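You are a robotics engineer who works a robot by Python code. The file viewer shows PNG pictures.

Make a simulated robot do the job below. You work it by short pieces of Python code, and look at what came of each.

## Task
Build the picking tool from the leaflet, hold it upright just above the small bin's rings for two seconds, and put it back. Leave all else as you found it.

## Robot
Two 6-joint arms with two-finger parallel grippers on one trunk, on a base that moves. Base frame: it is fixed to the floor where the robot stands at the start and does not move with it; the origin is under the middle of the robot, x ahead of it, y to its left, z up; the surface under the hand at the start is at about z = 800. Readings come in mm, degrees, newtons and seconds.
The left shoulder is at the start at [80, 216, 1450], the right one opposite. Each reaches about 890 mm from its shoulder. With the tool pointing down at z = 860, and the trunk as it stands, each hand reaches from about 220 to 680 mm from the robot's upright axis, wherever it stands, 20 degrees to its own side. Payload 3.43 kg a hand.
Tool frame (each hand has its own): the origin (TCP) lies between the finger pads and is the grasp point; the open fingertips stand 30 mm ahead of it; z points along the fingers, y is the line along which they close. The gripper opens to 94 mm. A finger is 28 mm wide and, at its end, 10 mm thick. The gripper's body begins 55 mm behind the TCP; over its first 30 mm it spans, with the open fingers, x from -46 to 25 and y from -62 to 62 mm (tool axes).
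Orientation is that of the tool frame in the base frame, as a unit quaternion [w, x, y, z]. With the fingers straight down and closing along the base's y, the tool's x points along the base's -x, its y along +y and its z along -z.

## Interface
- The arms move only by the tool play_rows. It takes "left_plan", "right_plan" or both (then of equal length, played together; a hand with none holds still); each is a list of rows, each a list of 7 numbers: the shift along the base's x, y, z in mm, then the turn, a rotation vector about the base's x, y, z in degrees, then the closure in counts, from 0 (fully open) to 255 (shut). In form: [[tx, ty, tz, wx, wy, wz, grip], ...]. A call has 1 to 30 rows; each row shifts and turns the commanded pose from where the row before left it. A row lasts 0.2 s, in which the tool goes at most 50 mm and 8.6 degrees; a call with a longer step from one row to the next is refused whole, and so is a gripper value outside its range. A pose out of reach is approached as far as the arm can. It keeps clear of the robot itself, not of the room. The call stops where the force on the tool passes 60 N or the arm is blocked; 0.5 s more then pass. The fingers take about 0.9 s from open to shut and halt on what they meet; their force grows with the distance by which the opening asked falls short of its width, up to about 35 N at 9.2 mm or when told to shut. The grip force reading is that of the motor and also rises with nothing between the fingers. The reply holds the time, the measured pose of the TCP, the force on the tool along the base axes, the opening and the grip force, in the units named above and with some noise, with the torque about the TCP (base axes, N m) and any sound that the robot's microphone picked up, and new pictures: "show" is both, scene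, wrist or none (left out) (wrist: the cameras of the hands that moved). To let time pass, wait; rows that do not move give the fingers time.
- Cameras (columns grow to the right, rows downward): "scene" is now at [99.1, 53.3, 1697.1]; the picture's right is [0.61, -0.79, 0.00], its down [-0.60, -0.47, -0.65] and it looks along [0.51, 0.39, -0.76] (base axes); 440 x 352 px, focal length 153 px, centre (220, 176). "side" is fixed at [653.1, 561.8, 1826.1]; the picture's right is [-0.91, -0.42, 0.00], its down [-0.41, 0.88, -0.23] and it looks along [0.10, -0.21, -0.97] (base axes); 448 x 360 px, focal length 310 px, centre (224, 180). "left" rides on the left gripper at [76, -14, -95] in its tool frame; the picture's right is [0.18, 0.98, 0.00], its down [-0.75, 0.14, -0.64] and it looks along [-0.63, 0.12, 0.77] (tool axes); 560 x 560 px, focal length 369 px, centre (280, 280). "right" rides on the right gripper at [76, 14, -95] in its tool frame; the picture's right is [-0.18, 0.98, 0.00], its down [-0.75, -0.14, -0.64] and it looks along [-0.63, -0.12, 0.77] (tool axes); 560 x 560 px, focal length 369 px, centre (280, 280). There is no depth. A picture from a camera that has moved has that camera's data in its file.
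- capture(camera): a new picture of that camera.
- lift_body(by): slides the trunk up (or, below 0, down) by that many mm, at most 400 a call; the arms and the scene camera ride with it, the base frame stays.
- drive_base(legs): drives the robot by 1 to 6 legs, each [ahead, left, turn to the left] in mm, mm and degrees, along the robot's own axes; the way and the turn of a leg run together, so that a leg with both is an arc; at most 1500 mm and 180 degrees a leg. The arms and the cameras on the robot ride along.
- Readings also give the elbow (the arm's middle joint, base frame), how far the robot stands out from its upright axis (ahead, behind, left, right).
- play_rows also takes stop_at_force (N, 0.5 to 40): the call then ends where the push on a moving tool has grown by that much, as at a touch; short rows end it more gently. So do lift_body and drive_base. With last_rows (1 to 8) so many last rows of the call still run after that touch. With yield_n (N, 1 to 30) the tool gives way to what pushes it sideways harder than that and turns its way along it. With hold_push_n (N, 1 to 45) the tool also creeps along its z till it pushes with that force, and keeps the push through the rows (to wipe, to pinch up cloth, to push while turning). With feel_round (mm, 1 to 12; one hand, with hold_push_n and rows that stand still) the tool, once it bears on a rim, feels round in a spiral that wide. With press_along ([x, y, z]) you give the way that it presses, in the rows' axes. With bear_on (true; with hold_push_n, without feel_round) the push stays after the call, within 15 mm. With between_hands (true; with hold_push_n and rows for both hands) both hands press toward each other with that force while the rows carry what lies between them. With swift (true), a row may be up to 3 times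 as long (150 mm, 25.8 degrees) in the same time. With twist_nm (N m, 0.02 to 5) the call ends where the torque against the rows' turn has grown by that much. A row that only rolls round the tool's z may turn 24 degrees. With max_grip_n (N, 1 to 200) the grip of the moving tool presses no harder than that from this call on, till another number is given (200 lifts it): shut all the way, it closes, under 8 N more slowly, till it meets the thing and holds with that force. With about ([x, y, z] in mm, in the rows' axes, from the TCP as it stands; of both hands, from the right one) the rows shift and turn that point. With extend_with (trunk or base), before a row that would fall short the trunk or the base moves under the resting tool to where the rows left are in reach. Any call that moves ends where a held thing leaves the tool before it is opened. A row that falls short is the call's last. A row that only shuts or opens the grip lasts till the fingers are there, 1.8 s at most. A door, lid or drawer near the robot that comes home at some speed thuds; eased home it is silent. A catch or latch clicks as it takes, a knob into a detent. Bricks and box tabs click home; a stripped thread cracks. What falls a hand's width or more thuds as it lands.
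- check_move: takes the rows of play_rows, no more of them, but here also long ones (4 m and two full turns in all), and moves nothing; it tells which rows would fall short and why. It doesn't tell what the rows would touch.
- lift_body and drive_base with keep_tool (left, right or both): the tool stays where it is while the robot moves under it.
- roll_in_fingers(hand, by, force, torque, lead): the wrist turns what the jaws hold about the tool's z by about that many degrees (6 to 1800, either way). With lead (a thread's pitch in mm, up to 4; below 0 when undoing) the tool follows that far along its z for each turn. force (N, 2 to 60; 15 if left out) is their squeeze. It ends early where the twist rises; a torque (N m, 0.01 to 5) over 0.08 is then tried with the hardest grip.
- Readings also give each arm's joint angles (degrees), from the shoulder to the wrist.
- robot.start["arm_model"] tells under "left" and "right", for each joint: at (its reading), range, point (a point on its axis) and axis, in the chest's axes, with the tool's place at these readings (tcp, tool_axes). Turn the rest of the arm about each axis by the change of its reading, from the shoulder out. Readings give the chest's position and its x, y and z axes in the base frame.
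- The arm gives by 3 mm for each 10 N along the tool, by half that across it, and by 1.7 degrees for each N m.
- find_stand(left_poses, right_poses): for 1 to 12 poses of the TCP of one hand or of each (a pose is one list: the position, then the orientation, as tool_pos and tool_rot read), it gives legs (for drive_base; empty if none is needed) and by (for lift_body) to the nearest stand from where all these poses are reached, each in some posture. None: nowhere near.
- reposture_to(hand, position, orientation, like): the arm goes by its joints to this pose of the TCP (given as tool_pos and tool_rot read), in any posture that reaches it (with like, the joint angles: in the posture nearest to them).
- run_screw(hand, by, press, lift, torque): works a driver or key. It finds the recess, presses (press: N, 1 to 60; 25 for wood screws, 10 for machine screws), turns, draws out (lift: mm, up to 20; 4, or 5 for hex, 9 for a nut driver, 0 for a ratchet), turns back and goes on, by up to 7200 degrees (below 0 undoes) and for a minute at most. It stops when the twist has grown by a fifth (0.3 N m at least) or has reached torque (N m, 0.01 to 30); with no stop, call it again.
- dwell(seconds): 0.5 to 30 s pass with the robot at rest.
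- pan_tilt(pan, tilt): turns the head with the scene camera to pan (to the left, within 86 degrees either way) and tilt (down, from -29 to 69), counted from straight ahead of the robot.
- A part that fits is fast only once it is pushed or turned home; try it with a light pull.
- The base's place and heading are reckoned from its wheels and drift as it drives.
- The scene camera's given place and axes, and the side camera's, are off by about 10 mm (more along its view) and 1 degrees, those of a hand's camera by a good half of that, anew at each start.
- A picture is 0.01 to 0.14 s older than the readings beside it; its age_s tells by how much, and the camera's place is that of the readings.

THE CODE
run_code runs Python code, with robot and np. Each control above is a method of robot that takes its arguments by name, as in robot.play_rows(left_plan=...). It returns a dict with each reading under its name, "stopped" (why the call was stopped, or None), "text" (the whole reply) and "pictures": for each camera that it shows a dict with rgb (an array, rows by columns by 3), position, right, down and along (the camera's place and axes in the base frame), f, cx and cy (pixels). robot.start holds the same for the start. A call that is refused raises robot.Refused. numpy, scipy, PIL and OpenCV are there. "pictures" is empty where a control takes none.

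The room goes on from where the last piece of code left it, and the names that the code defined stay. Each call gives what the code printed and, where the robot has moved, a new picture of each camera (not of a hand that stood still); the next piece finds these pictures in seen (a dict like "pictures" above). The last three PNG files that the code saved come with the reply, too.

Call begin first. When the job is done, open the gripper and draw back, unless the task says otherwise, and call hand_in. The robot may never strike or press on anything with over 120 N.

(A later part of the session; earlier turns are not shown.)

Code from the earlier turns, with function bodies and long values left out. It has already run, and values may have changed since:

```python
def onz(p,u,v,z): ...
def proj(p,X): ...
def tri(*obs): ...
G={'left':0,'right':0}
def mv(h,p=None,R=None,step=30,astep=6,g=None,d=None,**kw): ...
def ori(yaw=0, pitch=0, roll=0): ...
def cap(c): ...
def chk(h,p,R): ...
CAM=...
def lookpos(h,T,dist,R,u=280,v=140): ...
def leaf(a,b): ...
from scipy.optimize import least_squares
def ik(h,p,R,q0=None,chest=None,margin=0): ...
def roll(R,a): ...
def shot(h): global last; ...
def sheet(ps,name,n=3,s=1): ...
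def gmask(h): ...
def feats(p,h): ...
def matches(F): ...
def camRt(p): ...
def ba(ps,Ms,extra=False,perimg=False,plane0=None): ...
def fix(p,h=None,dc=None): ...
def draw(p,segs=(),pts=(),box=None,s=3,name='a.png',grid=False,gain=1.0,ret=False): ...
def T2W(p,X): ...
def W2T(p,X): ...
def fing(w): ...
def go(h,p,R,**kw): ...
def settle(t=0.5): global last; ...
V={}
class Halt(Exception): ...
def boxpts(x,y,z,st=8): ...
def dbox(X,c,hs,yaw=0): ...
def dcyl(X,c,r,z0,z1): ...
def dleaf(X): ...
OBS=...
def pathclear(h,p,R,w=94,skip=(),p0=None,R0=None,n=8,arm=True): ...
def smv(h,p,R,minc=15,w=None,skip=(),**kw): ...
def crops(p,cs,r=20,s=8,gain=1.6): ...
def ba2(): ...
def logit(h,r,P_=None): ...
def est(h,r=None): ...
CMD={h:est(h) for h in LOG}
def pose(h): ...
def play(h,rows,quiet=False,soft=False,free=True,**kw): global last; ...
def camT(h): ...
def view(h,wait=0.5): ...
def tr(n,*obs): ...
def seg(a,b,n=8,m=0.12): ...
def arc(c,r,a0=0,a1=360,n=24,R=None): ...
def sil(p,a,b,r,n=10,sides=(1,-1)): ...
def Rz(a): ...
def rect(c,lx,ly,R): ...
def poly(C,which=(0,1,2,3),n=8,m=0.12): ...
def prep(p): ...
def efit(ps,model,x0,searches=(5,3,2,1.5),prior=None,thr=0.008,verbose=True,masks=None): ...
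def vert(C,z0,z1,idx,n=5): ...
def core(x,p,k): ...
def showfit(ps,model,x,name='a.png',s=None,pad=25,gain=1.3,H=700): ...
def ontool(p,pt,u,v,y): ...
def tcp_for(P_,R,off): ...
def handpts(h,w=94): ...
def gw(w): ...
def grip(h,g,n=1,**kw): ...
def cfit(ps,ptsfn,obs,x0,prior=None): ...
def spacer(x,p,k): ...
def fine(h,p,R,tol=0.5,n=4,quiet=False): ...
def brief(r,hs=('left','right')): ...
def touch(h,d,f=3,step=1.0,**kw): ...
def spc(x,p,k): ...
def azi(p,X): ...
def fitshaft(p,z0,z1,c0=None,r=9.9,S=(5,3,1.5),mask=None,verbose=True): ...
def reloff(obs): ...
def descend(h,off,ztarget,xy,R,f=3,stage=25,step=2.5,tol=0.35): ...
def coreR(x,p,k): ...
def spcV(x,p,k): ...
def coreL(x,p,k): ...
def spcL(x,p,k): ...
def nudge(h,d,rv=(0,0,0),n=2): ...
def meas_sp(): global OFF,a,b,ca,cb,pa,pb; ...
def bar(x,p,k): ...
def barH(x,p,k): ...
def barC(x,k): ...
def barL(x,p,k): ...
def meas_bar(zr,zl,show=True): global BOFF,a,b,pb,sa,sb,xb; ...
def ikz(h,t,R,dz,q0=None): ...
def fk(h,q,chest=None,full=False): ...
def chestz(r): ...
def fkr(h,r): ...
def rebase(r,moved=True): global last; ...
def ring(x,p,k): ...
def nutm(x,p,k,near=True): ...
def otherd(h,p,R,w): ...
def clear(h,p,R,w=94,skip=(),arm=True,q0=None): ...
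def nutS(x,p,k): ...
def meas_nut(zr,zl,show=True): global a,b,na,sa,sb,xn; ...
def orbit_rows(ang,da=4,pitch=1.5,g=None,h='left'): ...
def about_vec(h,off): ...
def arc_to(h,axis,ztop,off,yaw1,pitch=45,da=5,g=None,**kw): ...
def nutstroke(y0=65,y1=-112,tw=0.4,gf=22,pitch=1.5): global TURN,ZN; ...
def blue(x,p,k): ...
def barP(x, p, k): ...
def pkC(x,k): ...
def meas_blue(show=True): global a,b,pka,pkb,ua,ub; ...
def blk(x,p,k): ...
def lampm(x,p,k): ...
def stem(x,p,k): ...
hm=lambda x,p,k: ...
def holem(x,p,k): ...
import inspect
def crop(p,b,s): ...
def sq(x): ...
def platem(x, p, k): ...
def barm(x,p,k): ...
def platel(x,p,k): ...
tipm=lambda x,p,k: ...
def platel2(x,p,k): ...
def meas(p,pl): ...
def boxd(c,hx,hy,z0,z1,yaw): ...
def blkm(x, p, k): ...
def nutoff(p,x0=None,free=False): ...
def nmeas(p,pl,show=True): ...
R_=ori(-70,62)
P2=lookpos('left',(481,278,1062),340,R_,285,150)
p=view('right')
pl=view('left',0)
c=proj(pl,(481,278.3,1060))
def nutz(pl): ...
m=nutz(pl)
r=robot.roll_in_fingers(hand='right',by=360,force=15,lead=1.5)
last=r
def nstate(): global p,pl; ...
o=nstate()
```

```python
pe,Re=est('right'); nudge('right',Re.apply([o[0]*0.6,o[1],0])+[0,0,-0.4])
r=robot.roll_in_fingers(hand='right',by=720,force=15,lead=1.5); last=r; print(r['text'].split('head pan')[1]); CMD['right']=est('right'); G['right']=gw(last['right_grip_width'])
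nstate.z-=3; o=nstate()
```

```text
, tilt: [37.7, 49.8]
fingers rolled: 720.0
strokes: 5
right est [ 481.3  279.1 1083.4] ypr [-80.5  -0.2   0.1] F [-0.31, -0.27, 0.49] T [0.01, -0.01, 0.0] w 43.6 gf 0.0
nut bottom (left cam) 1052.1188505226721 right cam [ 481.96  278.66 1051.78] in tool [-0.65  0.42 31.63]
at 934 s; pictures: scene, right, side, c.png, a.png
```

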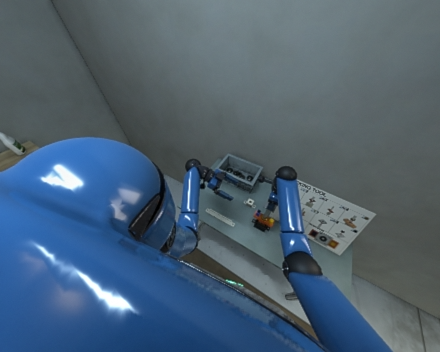

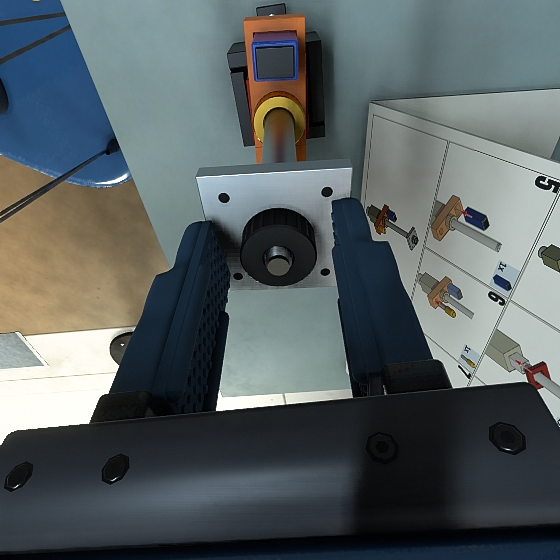

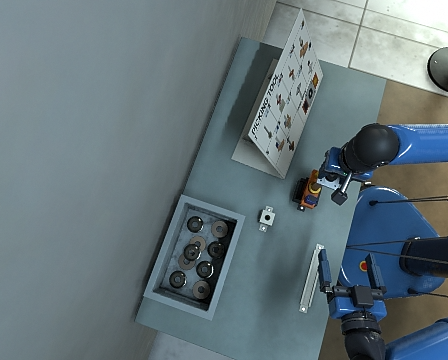

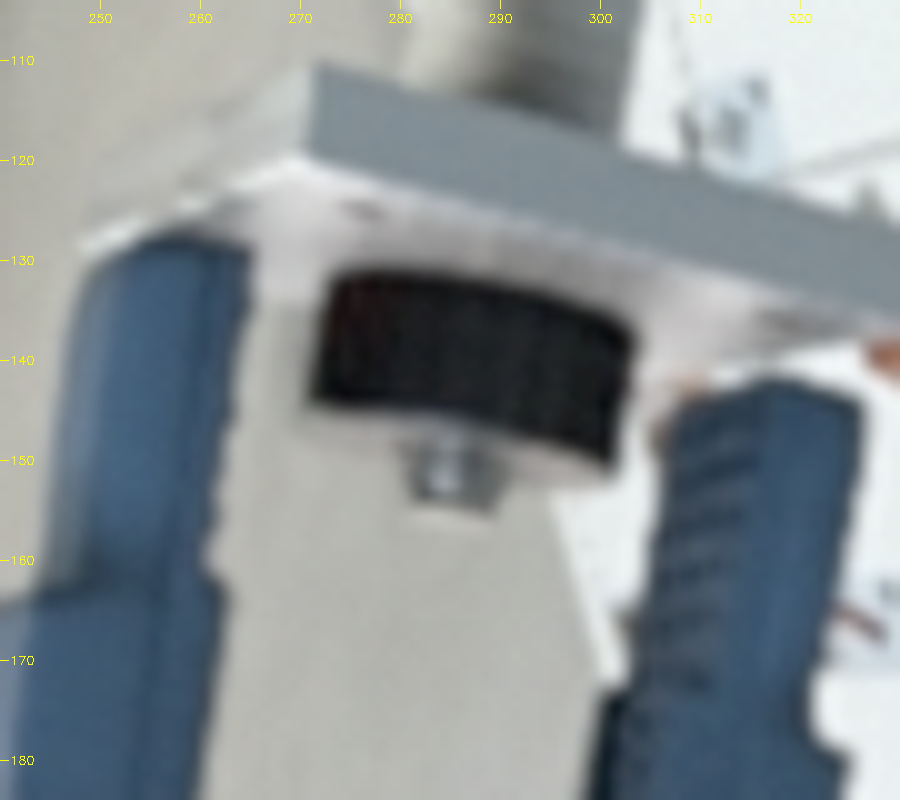

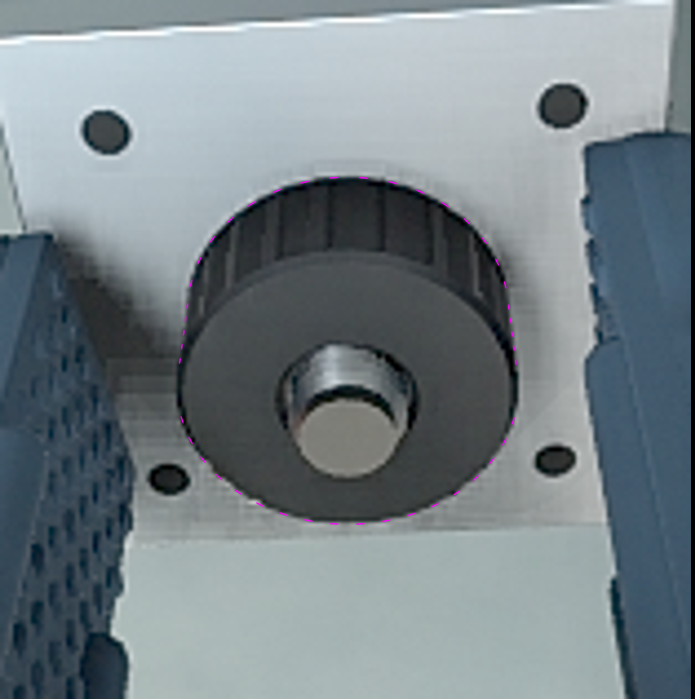

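```python
pe,Re=est('right'); nudge('right',Re.apply([o[0]*0.5,o[1]*0.7,0])+[0,0,1.2])
r=robot.roll_in_fingers(hand='right',by=900,force=15,lead=1.5,torque=0.5); last=r; print(r['stopped'],r['text'].split('head pan')[1]); CMD['right']=est('right'); G['right']=gw(last['right_grip_width'])
nstate.z-=2.3; o=nstate()
```

```text
it turns too hard, or the strokes slip, at about 0.43 N m , tilt: [37.7, 49.8]
fingers rolled: 285.0
strokes: 5
stopped: it turns too hard, or the strokes slip, at about 0.43 N m
right est [ 483.7  278.4 1083.6] ypr [-23.2  -0.   -0.5] F [0.19, -0.26, 0.26] T [0.01, 0.0, -0.03] w 43.4 gf 0.1
nut bottom (left cam) 1051.093087229685 right cam [ 481.84  278.65 1050.69] in tool [ 1.7  -0.31 32.9 ]
at 976 s; pictures: scene, right, side, c.png, a.png
```

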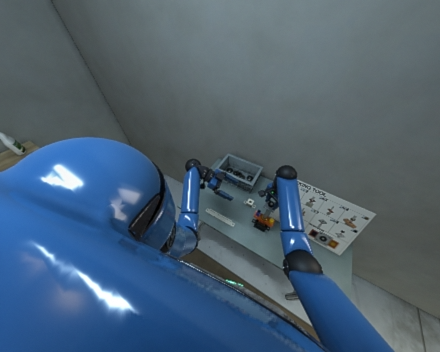

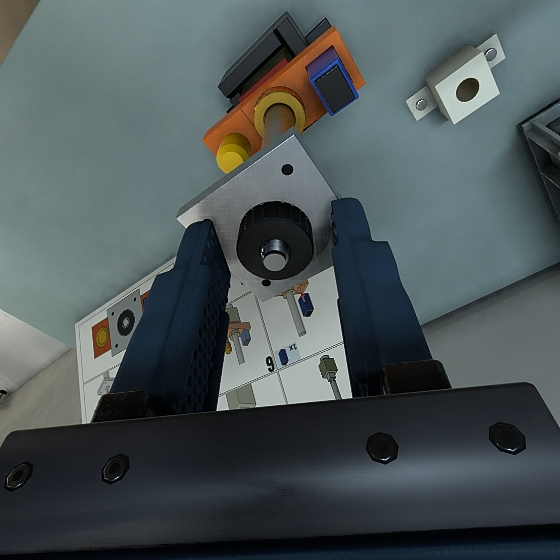

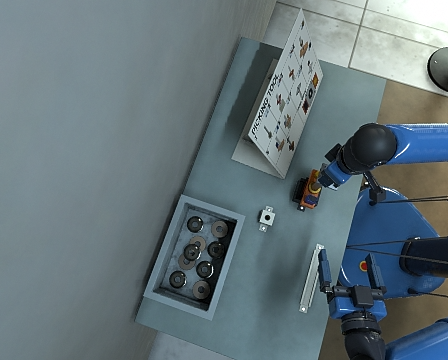

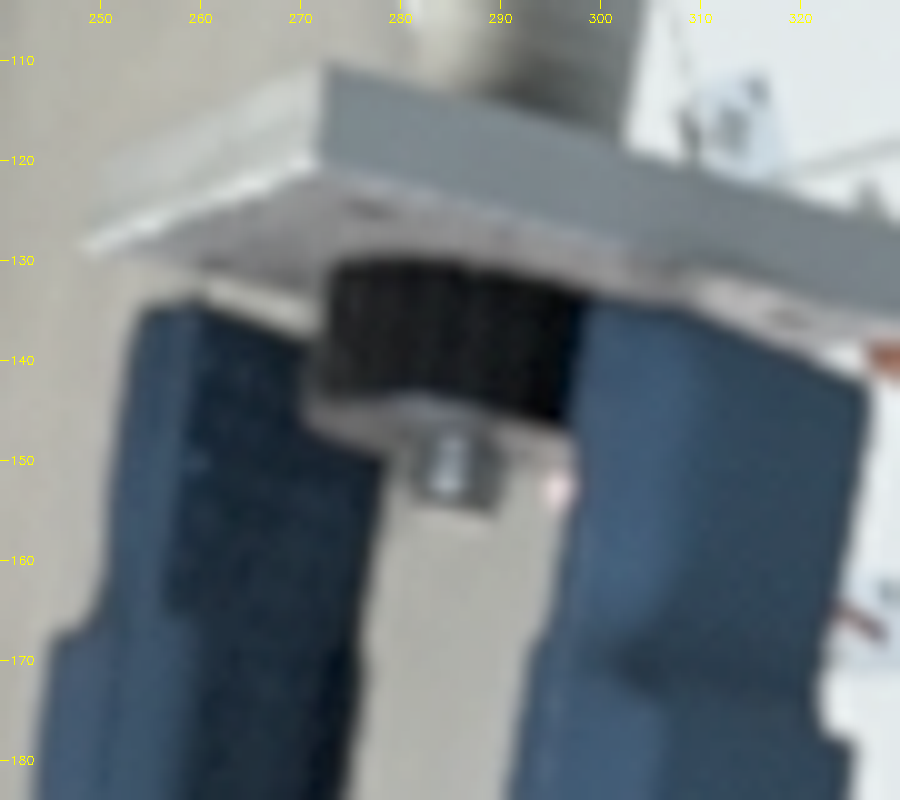

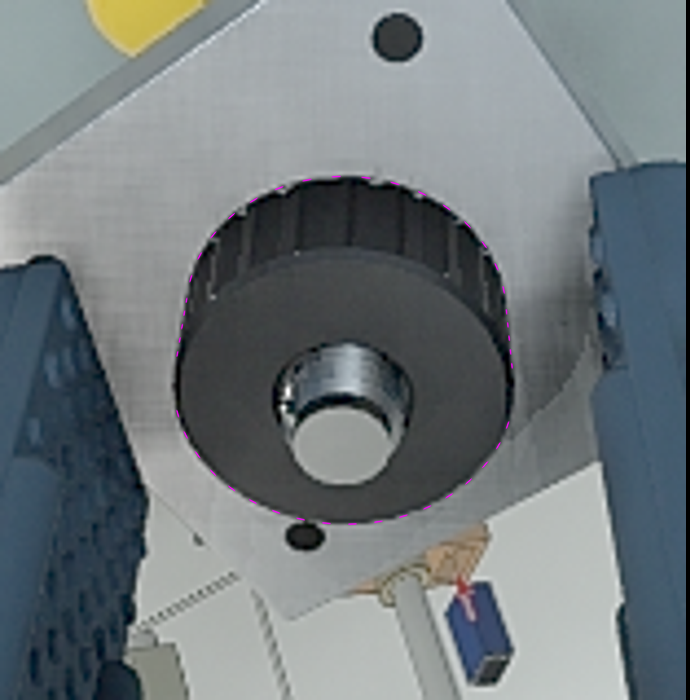

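```python
grip('right',gw(75),2)
touch('right',[0,0,32],f=3,step=5)
smv('right',(470,200,1125),ori(10,15),step=20)
# left camera level with the plate top
R_=ori(-70,72); P2=lookpos('left',(481.6,278.7,1050.5),165,R_,285,150); 
cam=P2+R_.apply(CAM['left']['pos']); print(P2,cam,clear('left',P2,R_)[:3])
for pit in (74,76,78):
    R_=ori(-70,pit); P2=lookpos('left',(481.6,278.7,1050.5),190,R_,285,150); print(pit,P2,P2+R_.apply(CAM['left']['pos']),clear('left',P2,R_)[:3])
```

```text
right est [ 483.1  278.1 1084.2] ypr [-23.2  -0.   -0.5] F [-0.13, -0.02, -0.13] T [0.01, -0.03, -0.02] w 74.4 gf 0.1
right est [ 483.   278.1 1116.5] ypr [-23.1  -0.1  -0.2] F [-0.7, 0.0, 0.8] T [-0.03, 0.0, 0.01] w 74.4 gf 0.0
right est [ 469.   198.7 1124.8] ypr [10.  15.2 -0.1] F [0.4, -0.8, 0.7] T [0.03, -0.02, 0.01] w 74.4 gf 0.0
[ 465.22  326.53 1087.54] [ 413.13  428.71 1044.61] [(21.5, 'fing', 'plate'), (36.2, 'hand', 'other hand'), (41.4, 'fing', 'shaft')]
74 [ 454.43  350.4  1083.99] [ 402.88  451.11 1037.12] [(36.1, 'fing', 'plate'), (56.3, 'fing', 'shaft'), (61.1, 'hand', 'other hand')]
76 [ 454.05  351.45 1081.29] [ 403.08  450.56 1030.53] [(35.7, 'fing', 'plate'), (56.7, 'fing', 'shaft'), (62.9, 'hand', 'other hand')]
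78 [ 453.7   352.42 1078.56] [ 403.36  449.8  1023.97] [(35.3, 'fing', 'plate'), (57.1, 'fing', 'shaft'), (64.7, 'hand', 'other hand')]
at 981 s; pictures: scene, right, side
```

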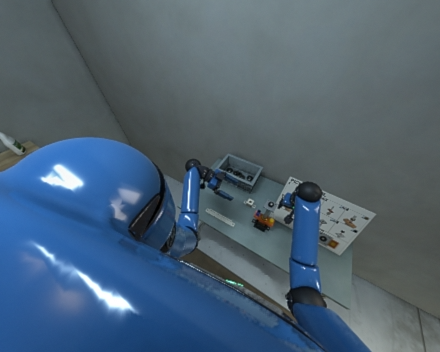

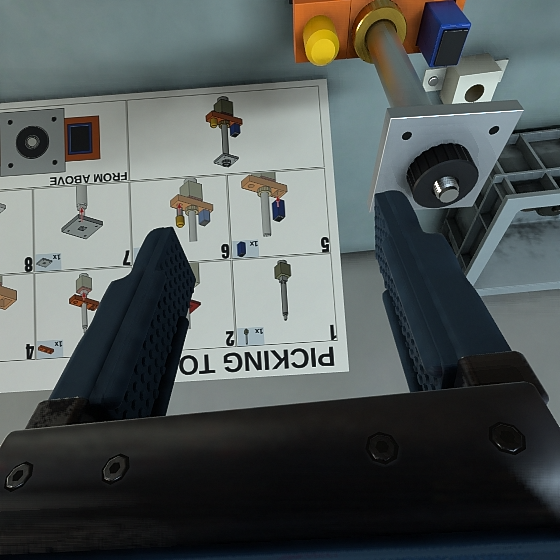

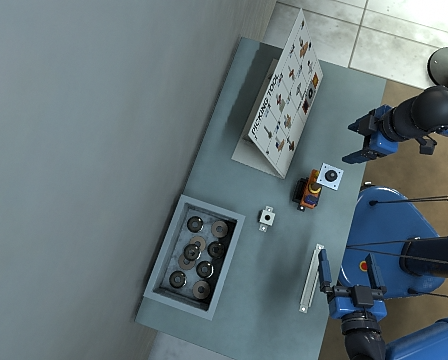

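```python
OBS['topnut']=lambda X: np.maximum(np.hypot(X[...,0]-481.6,X[...,1]-278.7)-14.5, np.maximum(X[...,2]-1069,1050-X[...,2]))
R_=ori(-50,69); P2=lookpos('left',(481.6,278.7,1050.5),185,R_,285,150); P2[2]+=1052-(P2+R_.apply(CAM['left']['pos']))[2]
print(P2,clear('left',P2,R_)[:3])
smv('left',P2,R_,step=20); fine('left',P2,R_)
pl=view('left'); V['nutseat']=pl; print(pl['position'])
c=proj(pl,(481.6,278.7,1053))
draw(pl,box=(c[0]-90,c[1]-50,c[0]+90,c[1]+50),s=7,name='c.png',grid=20,gain=1.3)
```

```text
[ 437.12  330.76 1088.91] [(38.8, 'hand', 'other hand'), (39.5, 'fing', 'plate'), (43.9, 'fing', 'topnut')]
left est [ 438.7  332.9 1088.1] ypr [-50.5  69.1   0.3] F [-0.6, 0.3, 0.1] T [-0.01, -0.01, -0.01] w 93.7 gf 0.1
left est [ 436.7  330.9 1088.7] ypr [-49.1  69.1  -0.8] F [-0.6, -0.2, 0.4] T [-0.03, -0.03, 0.0] w 93.7 gf 0.1
[ 354.4   409.19 1053.49]
at 987 s; pictures: scene, left, side, c.png
```

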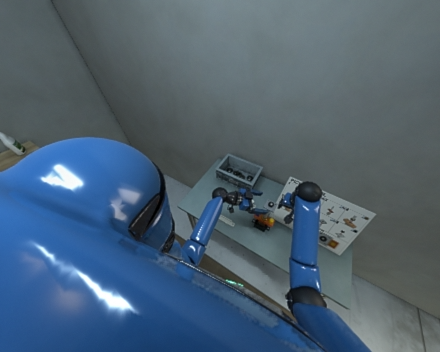

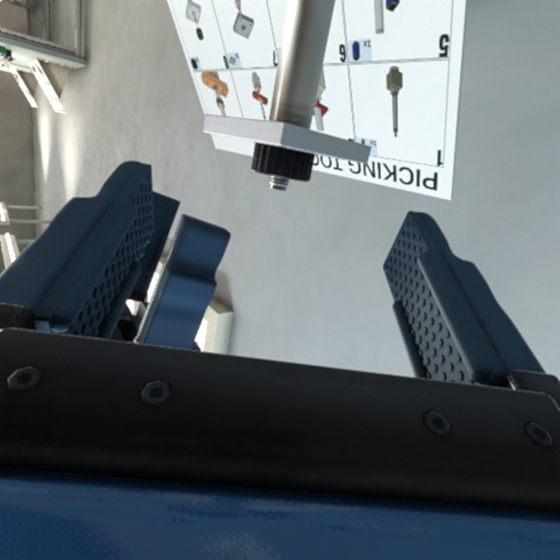

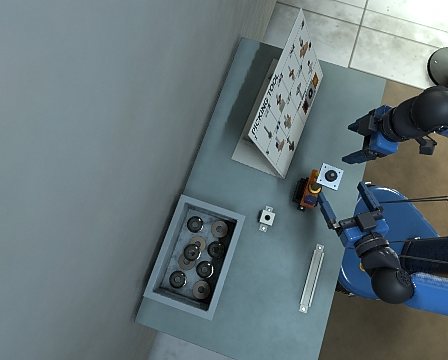

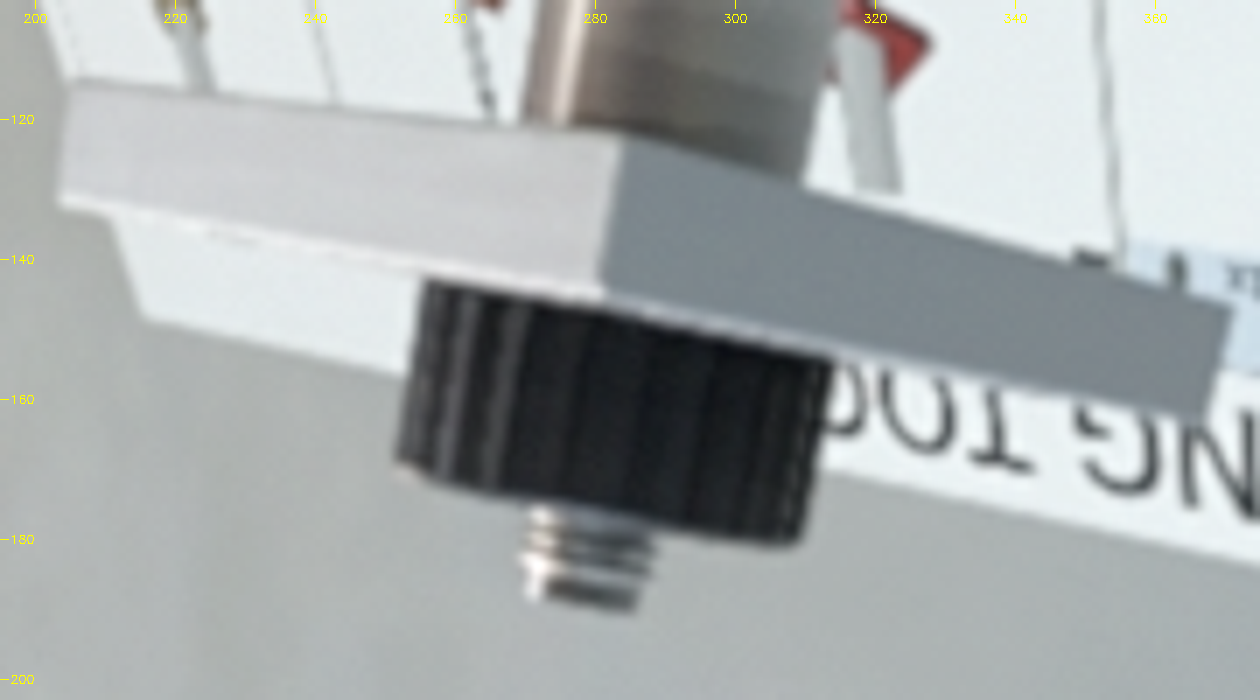

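```python
smv('left',(400,420,1110),ori(-30,55),step=25)
smv('right',(430,60,1080),ori(30,25),step=25)
smv('left',(520,540,1110),ori(10,25),step=30)
for yaw,pit,T in [(15,5,(700,600,805)),(15,0,(700,600,805)),(15,10,(700,600,805))]:
    R_=ori(yaw,pit); P2=lookpos('left',T,340,R_,285,150); print(P2,clear('left',P2,R_)[:3],ik('left',P2,R_))
```

```text
left est [ 400.2  418.6 1109.1] ypr [-29.8  55.1  -0. ] F [0.0, 0.9, -0.6] T [-0.01, 0.01, 0.01] w 93.7 gf 0.0
right est [ 428.4   57.9 1080.3] ypr [29.7 25.1  0.4] F [-0.1, 0.1, -0.8] T [-0.05, -0.02, 0.01] w 74.4 gf 0.0
left est [ 520.6  541.2 1110. ] ypr [10.  24.8 -0.1] F [-0.4, -0.2, -0.2] T [-0.01, 0.0, 0.0] w 93.7 gf 0.0
[ 645.83  572.18 1024.04] [(-14.140607704542271, 'IK', 'fail'), (74.9, 'fing', 'bin'), (158.7, 'body', 'bin')] (array([ 14.31,  60.36,   0.  ,  12.5 ,  -0.07, -64.53,   0.84]), 14.140607704542271)
[ 664.49  577.18 1028.39] [(-36.06331520435541, 'IK', 'fail'), (80.4, 'fing', 'bin'), (158.0, 'body', 'wall')] (array([ 14.35,  61.28,   0.  ,  12.5 ,   0.01, -65.23,   0.78]), 36.06331520435541)
[ 627.61  567.3  1018.02] [(68.0, 'fing', 'bin'), (150.6, 'body', 'bin'), (156.3, 'fing', 'lamp')] (array([ 14.26,  49.96,   0.  ,  31.8 ,  -0.15, -71.78,   0.9 ]), 1.7198825535496706e-13)
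at 993 s; pictures: scene, right, left, side
```

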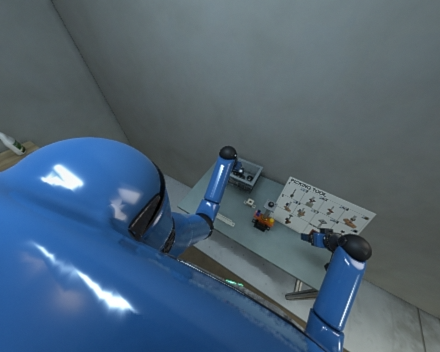

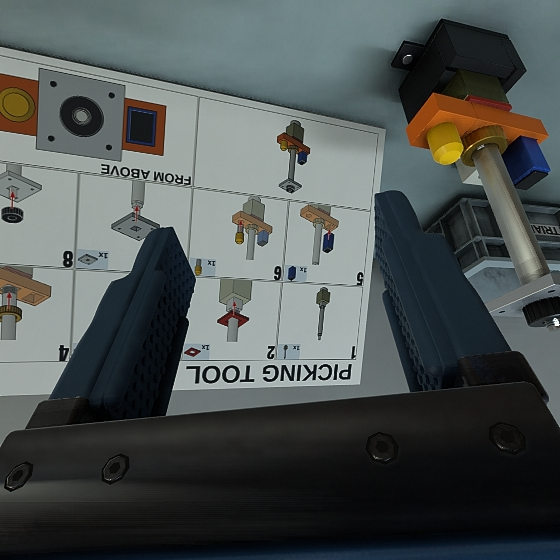

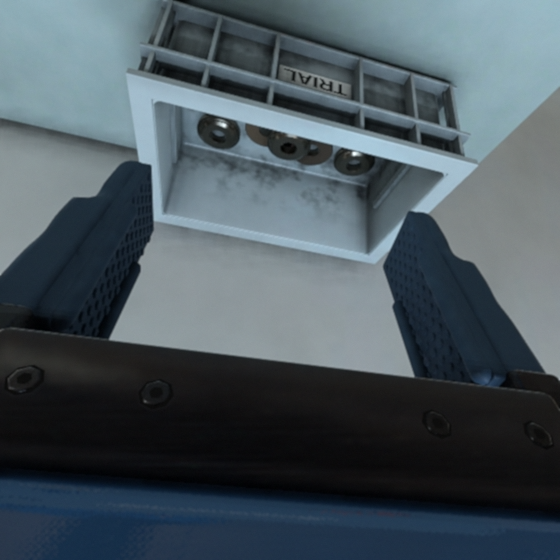

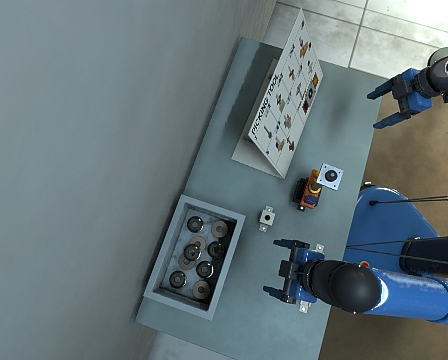

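```python
r=robot.drive_base(legs=[[80,0,0]]); print(r['stopped']); rebase(r,True)
r=robot.lift_body(by=-50); rebase(r,False)
R_=ori(8,-2); P2=lookpos('left',(705,600,805),330,R_,285,150); print(P2,clear('left',P2,R_)[:3],ik('left',P2,R_))
smv('left',P2,R_,step=25)
pl=view('left'); V['bin2']=pl; print(pl['position'])
draw(pl,box=(80,20,480,320),s=3.5,name='a.png',grid=20,gain=1.5)
```

```text
None
[   3.35  193.15 1504.5 ] [0. 0. 0.] [3.0, 193.8, -0.1] [3.7, 192.5, 1503.0]
left est [ 600.   540.3 1108.6] ypr [10.1 24.8 -0.1] F [0.21, 0.1, -0.06] T [0.0, 0.02, 0.04] w 93.7 gf 0.0
right est [ 509.    58.3 1079.2] ypr [29.8 24.9  0.4] F [-0.1, -0.25, 0.06] T [-0.01, -0.02, -0.01] w 74.4 gf 0.0
[   3.35  193.15 1454.5 ] [0. 0. 0.] [3.1, 193.8, -0.1] [2.7, 192.5, 1455.1]
left est [ 599.2  541.5 1059.6] ypr [10.1 24.8 -0.1] F [0.03, 0.11, 0.07] T [0.02, -0.01, 0.0] w 93.7 gf 0.0
right est [ 508.2   58.1 1030.5] ypr [29.8 24.9  0.4] F [-0.18, -0.05, 0.19] T [-0.02, 0.01, -0.01] w 74.4 gf 0.0
[ 677.66  583.98 1020.18] [(71.7, 'fing', 'bin'), (132.2, 'arm', 'wall'), (142.5, 'body', 'wall')] (array([ 16.34,  52.34,   0.  ,  37.54,  -0.28, -91.88,  -8.34]), 3.942472776485267e-13)
left est [ 676.   583.7 1021.7] ypr [ 7.9 -1.6 -0. ] F [-0.1, -0.7, -0.7] T [-0.02, -0.03, -0.01] w 93.7 gf 0.0
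[ 609.05  561.51 1116.1 ]
at 999 s; pictures: scene, right, left, side, a.png
```

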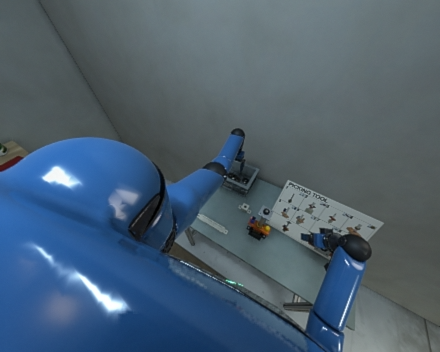

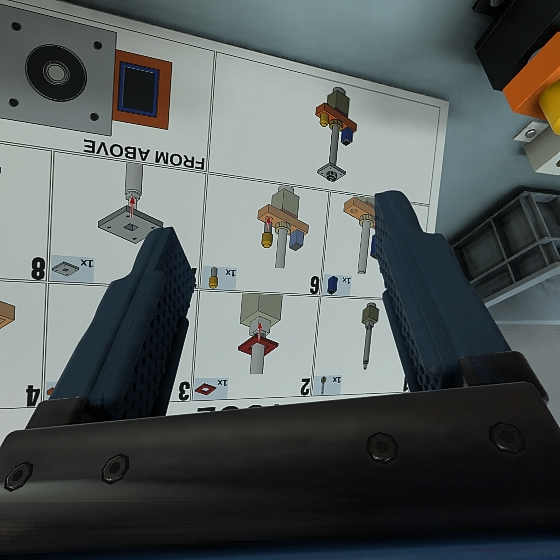

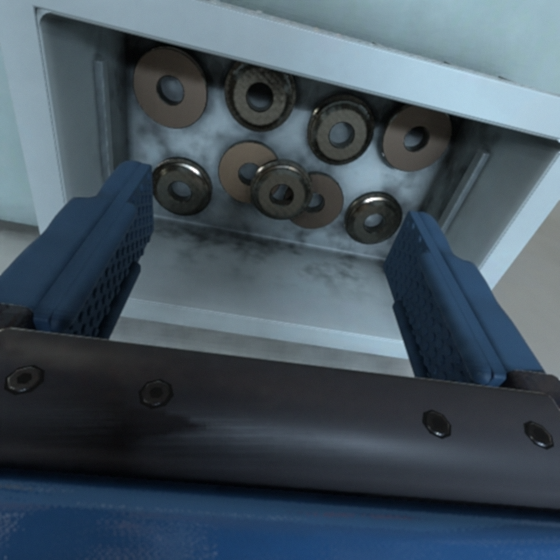

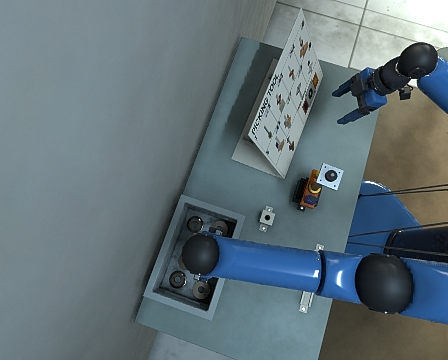

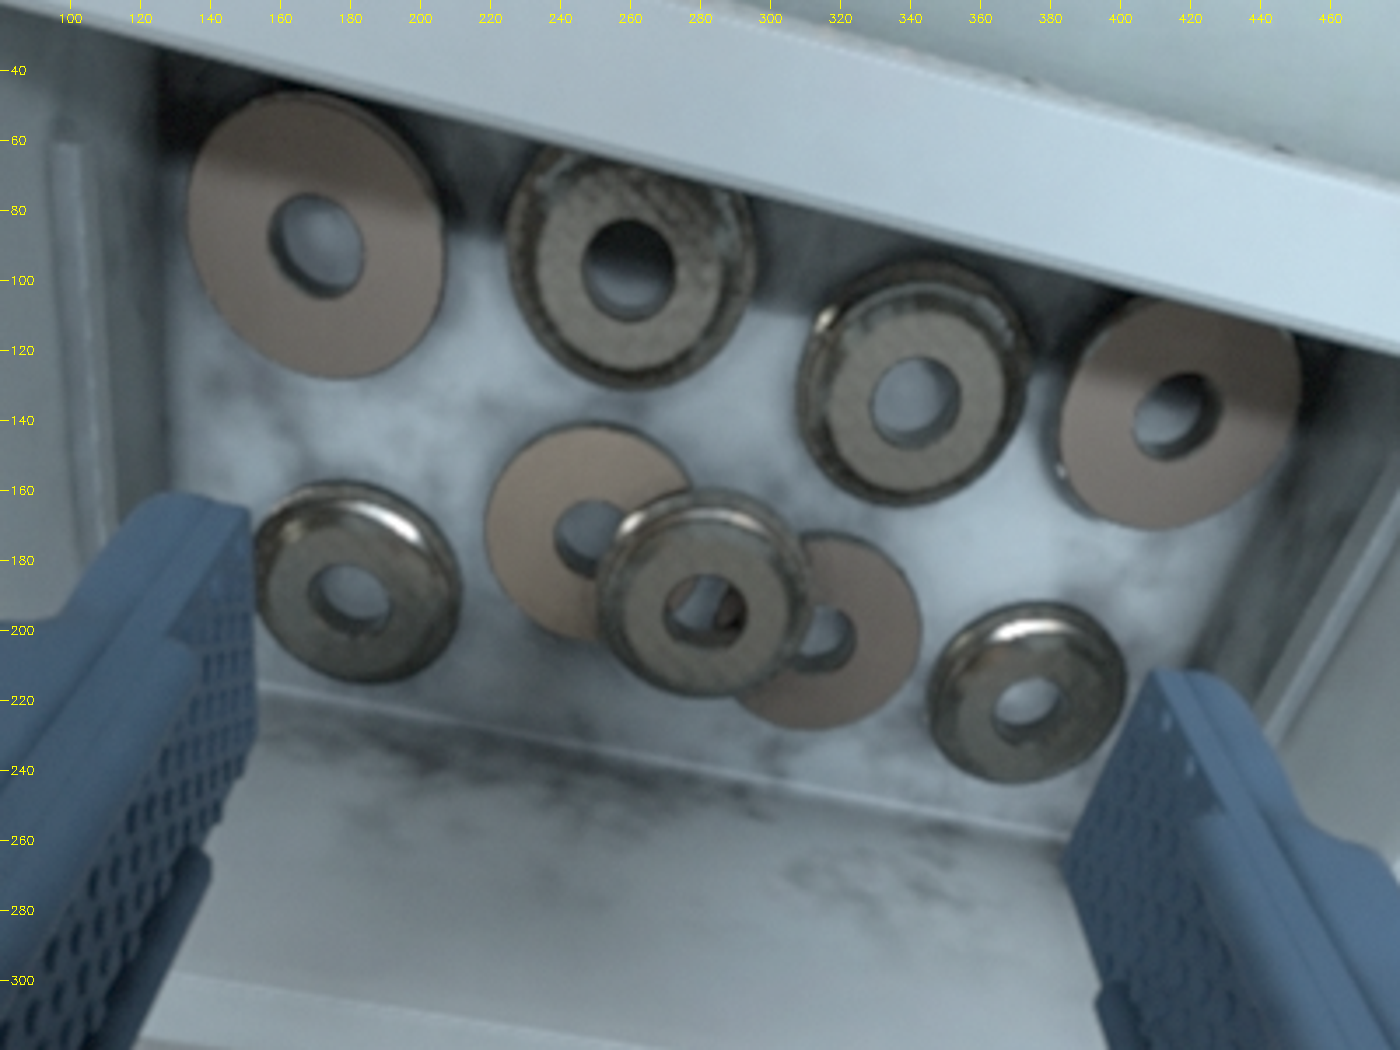

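```python
R_=ori(-15,0); P3=np.array([680,665,1025.]); print(clear('left',P3,R_)[:3])
smv('left',P3,R_,step=25); V['bin3']=view('left')
R_=ori(30,0); P3=np.array([690,520,1025.]); print(clear('left',P3,R_)[:3])
smv('left',P3,R_,step=25); V['bin4']=view('left')
draw(V['bin3'],box=(60,0,500,340),s=3,name='a.png',grid=20,gain=1.5)
draw(V['bin4'],box=(60,0,500,340),s=3,name='b.png',grid=20,gain=1.5)
```

```text
[(-2.3410093789494915, 'IK', 'fail'), (77.0, 'fing', 'bin'), (128.4, 'body', 'wall')]
Traceback (most recent call last):
  File "code149", line 2, in <module>
    smv('left',P3,R_,step=25); V['bin3']=view('left')
    ~~~^^^^^^^^^^^^^^^^^^^^^^
  File "code18", line 52, in smv
    if c[0]<minc: raise Halt('clearance %s'%(c,))
                  ^^^^^^^^^^^^^^^^^^^^^^^^^^^^^^^
Halt: clearance (-2.3410093789239004, 'IK', 'fail', np.float64(1.0))
at 999 s; pictures: none, as the robot has not moved
```

```python
R_=ori(-15,0); P3=np.array([660,660,1030.]); print(clear('left',P3,R_)[:3])
smv('left',P3,R_,step=25); V['bin3']=view('left')
R_=ori(30,0); P3=np.array([685,520,1025.]); print(clear('left',P3,R_)[:3])
smv('left',P3,R_,step=25); V['bin4']=view('left')
draw(V['bin3'],box=(60,0,500,340),s=3,name='a.png',grid=20,gain=1.5)
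draw(V['bin4'],box=(60,0,500,340),s=3,name='b.png',grid=20,gain=1.5)
```

```text
[(82.0, 'fing', 'bin'), (148.7, 'arm', 'wall'), (149.0, 'body', 'wall')]
left est [ 661.5  657.8 1028.4] ypr [-15.3  -0.1  -0.1] F [0.4, 0.8, 0.3] T [0.0, -0.02, 0.01] w 93.7 gf 0.1
[(77.0, 'fing', 'bin'), (131.1, 'arm', 'topnut'), (138.4, 'body', 'wall')]
left est [ 685.7  522.6 1026.5] ypr [30.4 -0.1  0.5] F [-0.3, -0.1, 0.3] T [-0.03, 0.0, 0.0] w 93.7 gf 0.0
at 1003 s; pictures: scene, left, side, a.png, b.png
```

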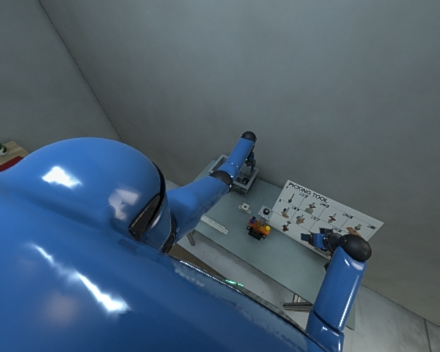

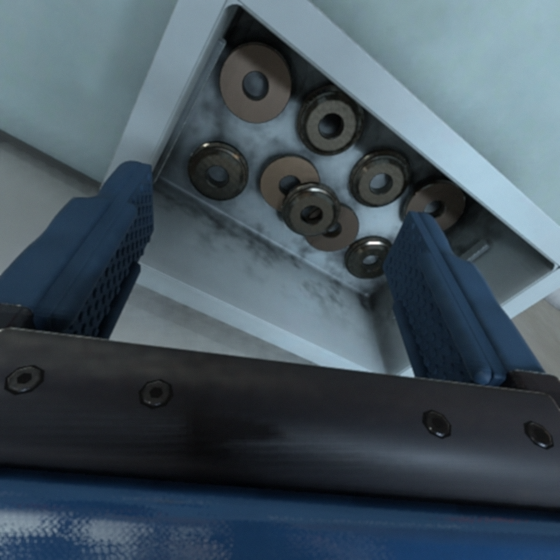

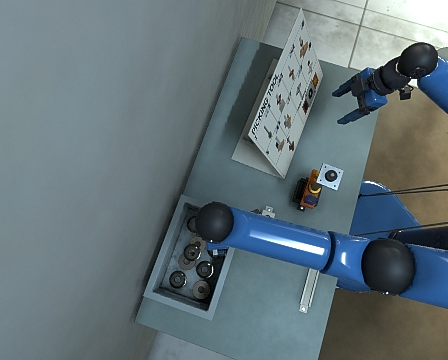

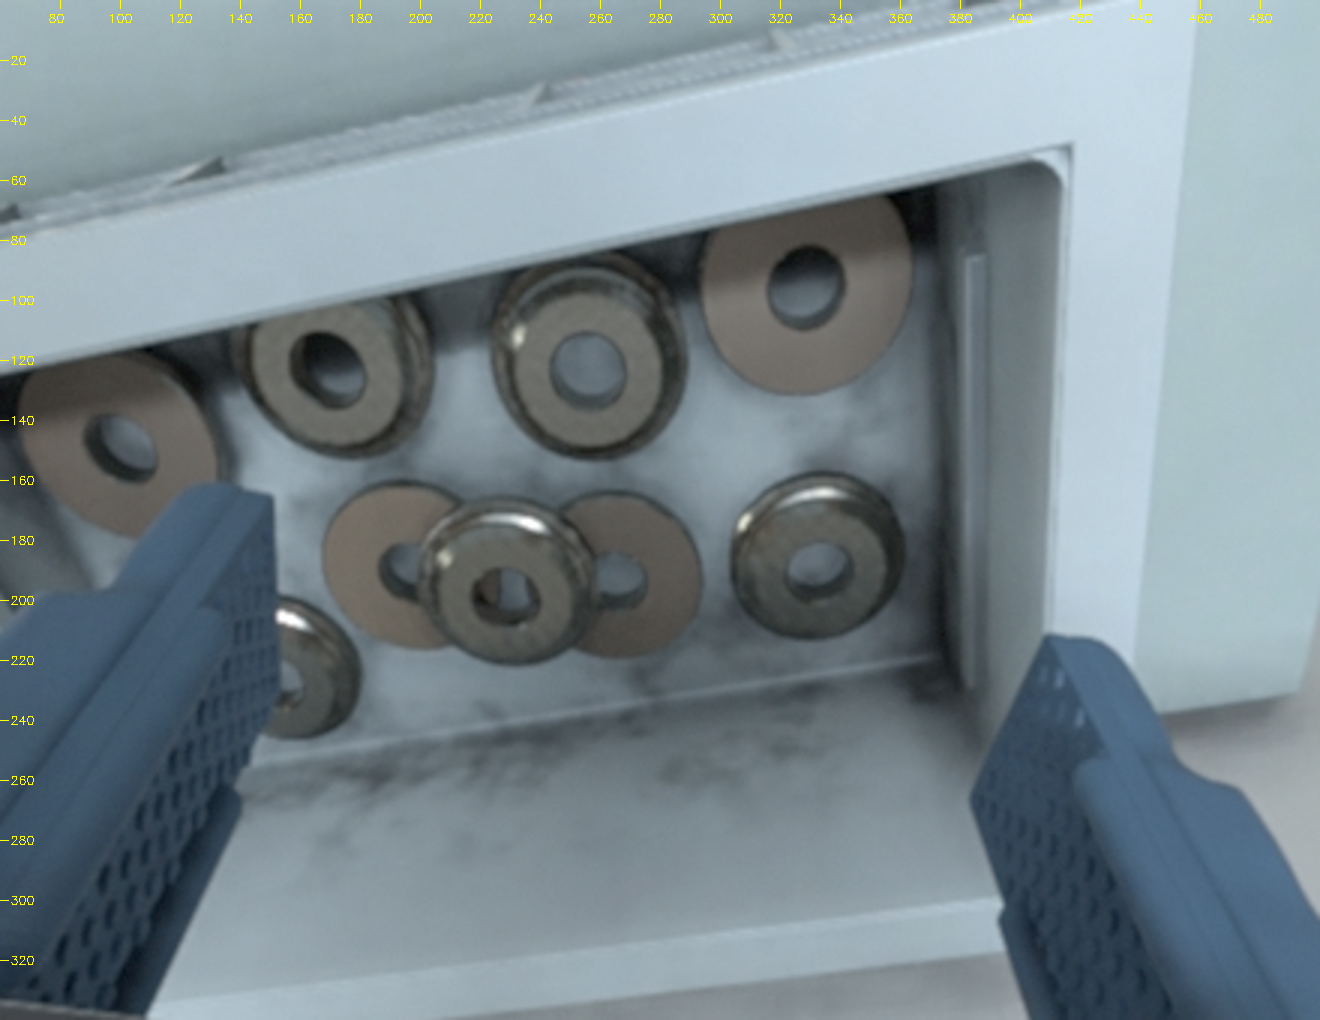

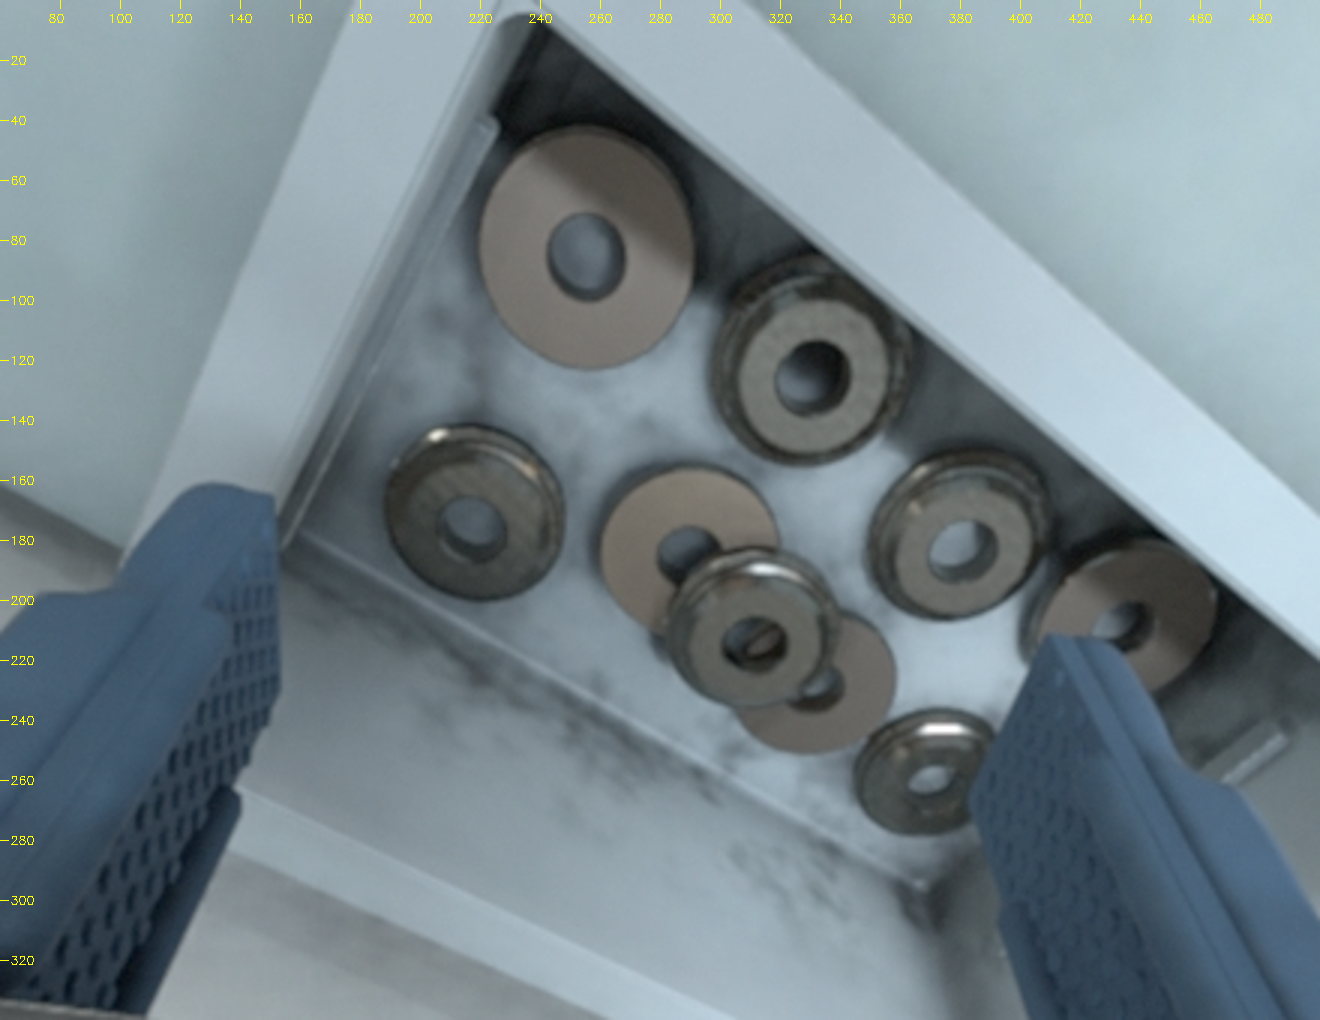

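```python
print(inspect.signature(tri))
def tri3(obs):
    A=np.zeros((3,3));b=np.zeros(3)
    for p,(u,v) in obs:
        d=np.array(p['along'])+np.array(p['right'])*(u-280)/369+np.array(p['down'])*(v-280)/369; d/=np.linalg.norm(d)
        M=np.eye(3)-np.outer(d,d);A+=M;b+=M@p['position']
    X=np.linalg.solve(A,b)
    s=least_squares(lambda X:np.concatenate([proj(p,X)-np.array(uv) for p,uv in obs]),X)
    return s.x,np.abs(s.fun).max().round(1)
B2,B3,B4=V['bin2'],V['bin3'],V['bin4']
c2=lambda x,y:(80+x/3.5,20+y/3.5); c3=lambda x,y:(60+x/3,y/3)
rings={'top':[(705,611),(507,595),(754,644)],'A':[(316,245),(121,448),(586,257)],'B':[(629,270),(328,370),(813,377)],'C':[(915,402),(588,370),(963,551)],'D':[(1177,416),(806,288),None],
'E':[(350,598),None,(472,529)],'F':[(1028,709),(818,571),(933,783)]}
RG={}
for k,o in rings.items():
    obs=[(p,f(*q)) for p,f,q in zip((B2,B3,B4),(c2,c3,c3),o) if q]
    RG[k]=tri3(obs); print(k,RG[k])
for nm,p,uv in [('near-left inner',B3,c3(1072,145)),('far-left inner',B3,c3(1053,899)),('near-right inner',B2,(35,8)),('far-right inner',B4,c3(236,789))]:
    print(nm,onz(p,*uv,917))
def rimm(x,p,k):
    return np.vstack([poly(rect(x[:3],x[4],x[5],x[3]),n=16,m=.04),poly(rect(x[:3],x[4]+2*x[6],x[5]+2*x[6],x[3]),n=16,m=.04)])
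xr=efit([B2,B3,B4],rimm,[716,603,917,6.3,164,264,18],searches=(8,5,3,2),prior=[8,8,5,2,8,8,3]); showfit([B2,B3,B4],rimm,xr)
```

```text
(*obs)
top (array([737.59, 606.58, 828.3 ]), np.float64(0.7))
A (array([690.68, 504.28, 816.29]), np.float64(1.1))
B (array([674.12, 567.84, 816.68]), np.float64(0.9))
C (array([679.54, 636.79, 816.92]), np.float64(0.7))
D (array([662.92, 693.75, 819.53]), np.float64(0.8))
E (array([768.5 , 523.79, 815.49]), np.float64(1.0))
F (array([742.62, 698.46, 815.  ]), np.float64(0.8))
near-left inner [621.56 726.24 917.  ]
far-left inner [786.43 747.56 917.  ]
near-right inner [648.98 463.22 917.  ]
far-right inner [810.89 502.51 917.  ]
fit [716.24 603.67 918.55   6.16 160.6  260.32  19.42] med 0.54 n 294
at 1003 s; pictures: a.png
```

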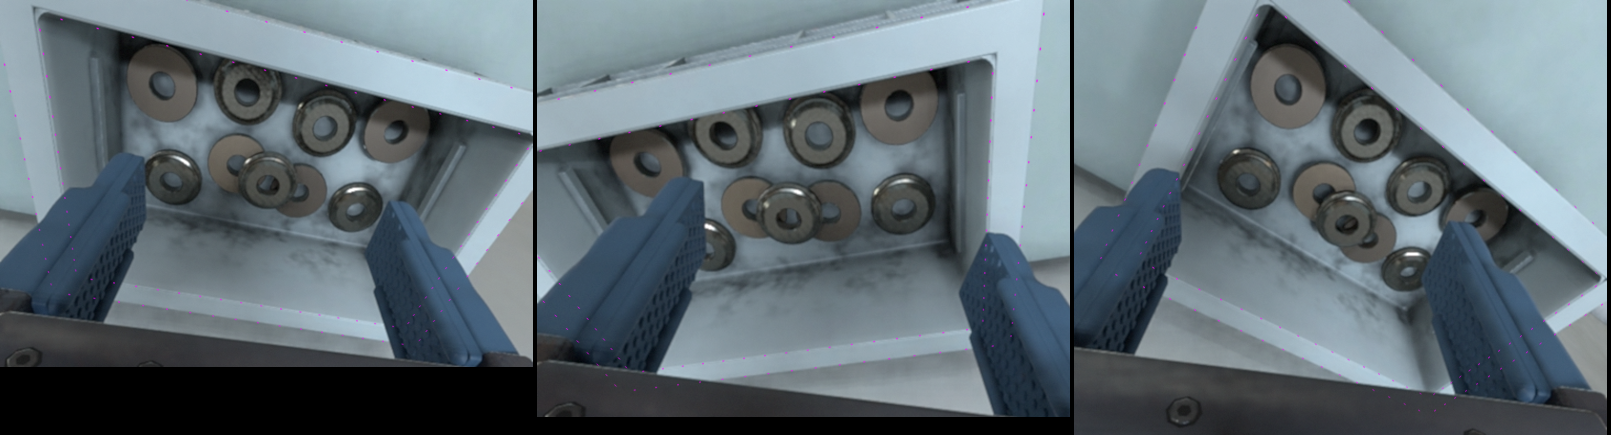

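```python
smv('left',(540,500,1080),ori(10,30),step=30)
AXT=np.array([481.6,278.7])
for yaw in (-20,0,20):
  for pit in (60,70,80,90):
    R_=ori(yaw,pit); o=[]
    GO=np.array([0,0,8.])
    for Pw in [(*(AXT-Rz(yaw).apply([70,0,0])[:2]),1005),(*AXT,1005),(*AXT,1150),(722,604,1150),(722,604,1045)]:
        P_=tcp_for(Pw,R_,GO); q,e=ik('left',P_,R_); o.append((np.round(q[[0,1,3,4,5,6]]).astype(int).tolist(),round(e)))
    P_=tcp_for((*AXT,1005),R_,GO)
    print(yaw,pit,o[0],o[1],o[2],o[4],[c for c in clear('left',P_,R_,40,skip=(('fing','shaft'),)) if c[1]!='hand'][:2])
```

```text
left est [ 538.6  499.  1079.9] ypr [10.  30.1 -0.1] F [0.7, 0.7, 0.3] T [-0.03, -0.04, 0.0] w 93.7 gf 0.1
-20 60 ([-15, -31, 125, 8, -35, -9], 0) ([-17, -19, 118, 5, -39, -5], 0) ([-17, -12, 140, 3, -68, -3], 0) ([29, 30, 65, 50, -59, -62], 0) [(2.3, 'fing', 'plate'), (9.4, 'body', 'plate')]
-20 70 ([-15, -33, 120, 17, -18, -18], 0) ([-16, -22, 114, 9, -22, -10], 0) ([-16, -18, 137, 5, -50, -4], 0) ([30, 28, 62, 65, -53, -74], 0) [(8.1, 'fing', 'plate'), (14.2, 'body', 'plate')]
-20 80 ([-14, -33, 114, 85, -6, -86], 0) ([-16, -22, 108, 36, -6, -37], 0) ([-16, -22, 133, 7, -32, -7], 0) ([31, 28, 55, 82, -51, -90], 0) [(14.9, 'fing', 'plate'), (21.2, 'body', 'plate')]
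-20 90 ([-14, -32, 106, -21, 17, 20], 0) ([-16, -21, 100, -19, 12, 19], 0) ([-16, -23, 128, 16, -15, -15], 0) ([31, 31, 44, 102, -53, -109], 0) [(21.0, 'fing', 'plate'), (28.3, 'body', 'plate')]
0 60 ([-42, -26, 122, -46, -54, 55], 0) ([-31, -17, 116, -36, -49, 42], 0) ([-31, -9, 137, -28, -74, 25], 0) ([23, 23, 77, 29, -45, -33], 0) [(1.7, 'fing', 'plate'), (15.2, 'body', 'plate')]
0 70 ([-45, -28, 117, -63, -49, 72], 0) ([-33, -19, 112, -54, -40, 59], 0) ([-33, -15, 135, -37, -60, 33], 0) ([24, 20, 74, 43, -34, -46], 0) [(9.3, 'fing', 'plate'), (20.5, 'fing', 'topnut')]
0 80 ([-48, -28, 111, -83, -47, 90], 0) ([-35, -19, 105, -78, -35, 82], 0) ([-35, -18, 131, -50, -47, 46], 0) ([24, 19, 70, 69, -26, -71], 0) [(15.5, 'fing', 'plate'), (24.8, 'fing', 'topnut')]
0 90 ([-48, -26, 103, 79, 50, -73], 0) ([-35, -18, 98, 75, 36, -72], 0) ([-35, -20, 125, -69, -38, 64], 0) ([25, 20, 62, 107, -26, -109], 0) [(21.0, 'fing', 'plate'), (30.0, 'fing', 'topnut')]
20 60 ([-54, -14, 114, -57, -81, 73], 0) ([-41, -9, 110, -53, -71, 65], 0) ([-41, -2, 130, -49, -88, 44], 0) ([16, 21, 79, -5, -41, 6], 0) [(1.3, 'fing', 'plate'), (10.0, 'body', 'plate')]
20 70 ([-57, -14, 108, -69, -79, 82], 0) ([-43, -11, 105, -66, -67, 76], 0) ([-43, -6, 127, -59, -79, 51], 0) ([16, 18, 78, -9, -26, 10], 0) [(7.3, 'fing', 'plate'), (15.1, 'body', 'plate')]
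20 80 ([-59, -14, 101, -80, -79, 91], 0) ([-45, -11, 98, -80, -65, 88], 0) ([-45, -9, 123, -70, -72, 60], 0) ([16, 17, 73, -23, -11, 24], 0) [(14.6, 'fing', 'plate'), (22.1, 'body', 'plate')]
20 90 ([-60, -13, 93, -92, -80, 100], 0) ([-46, -10, 91, -94, -66, 100], 0) ([-46, -11, 118, -82, -67, 71], 0) ([16, 18, 65, 32, 8, -32], 0) [(21.0, 'fing', 'plate'), (29.5, 'body', 'plate')]
at 1005 s; pictures: scene, left, side
```

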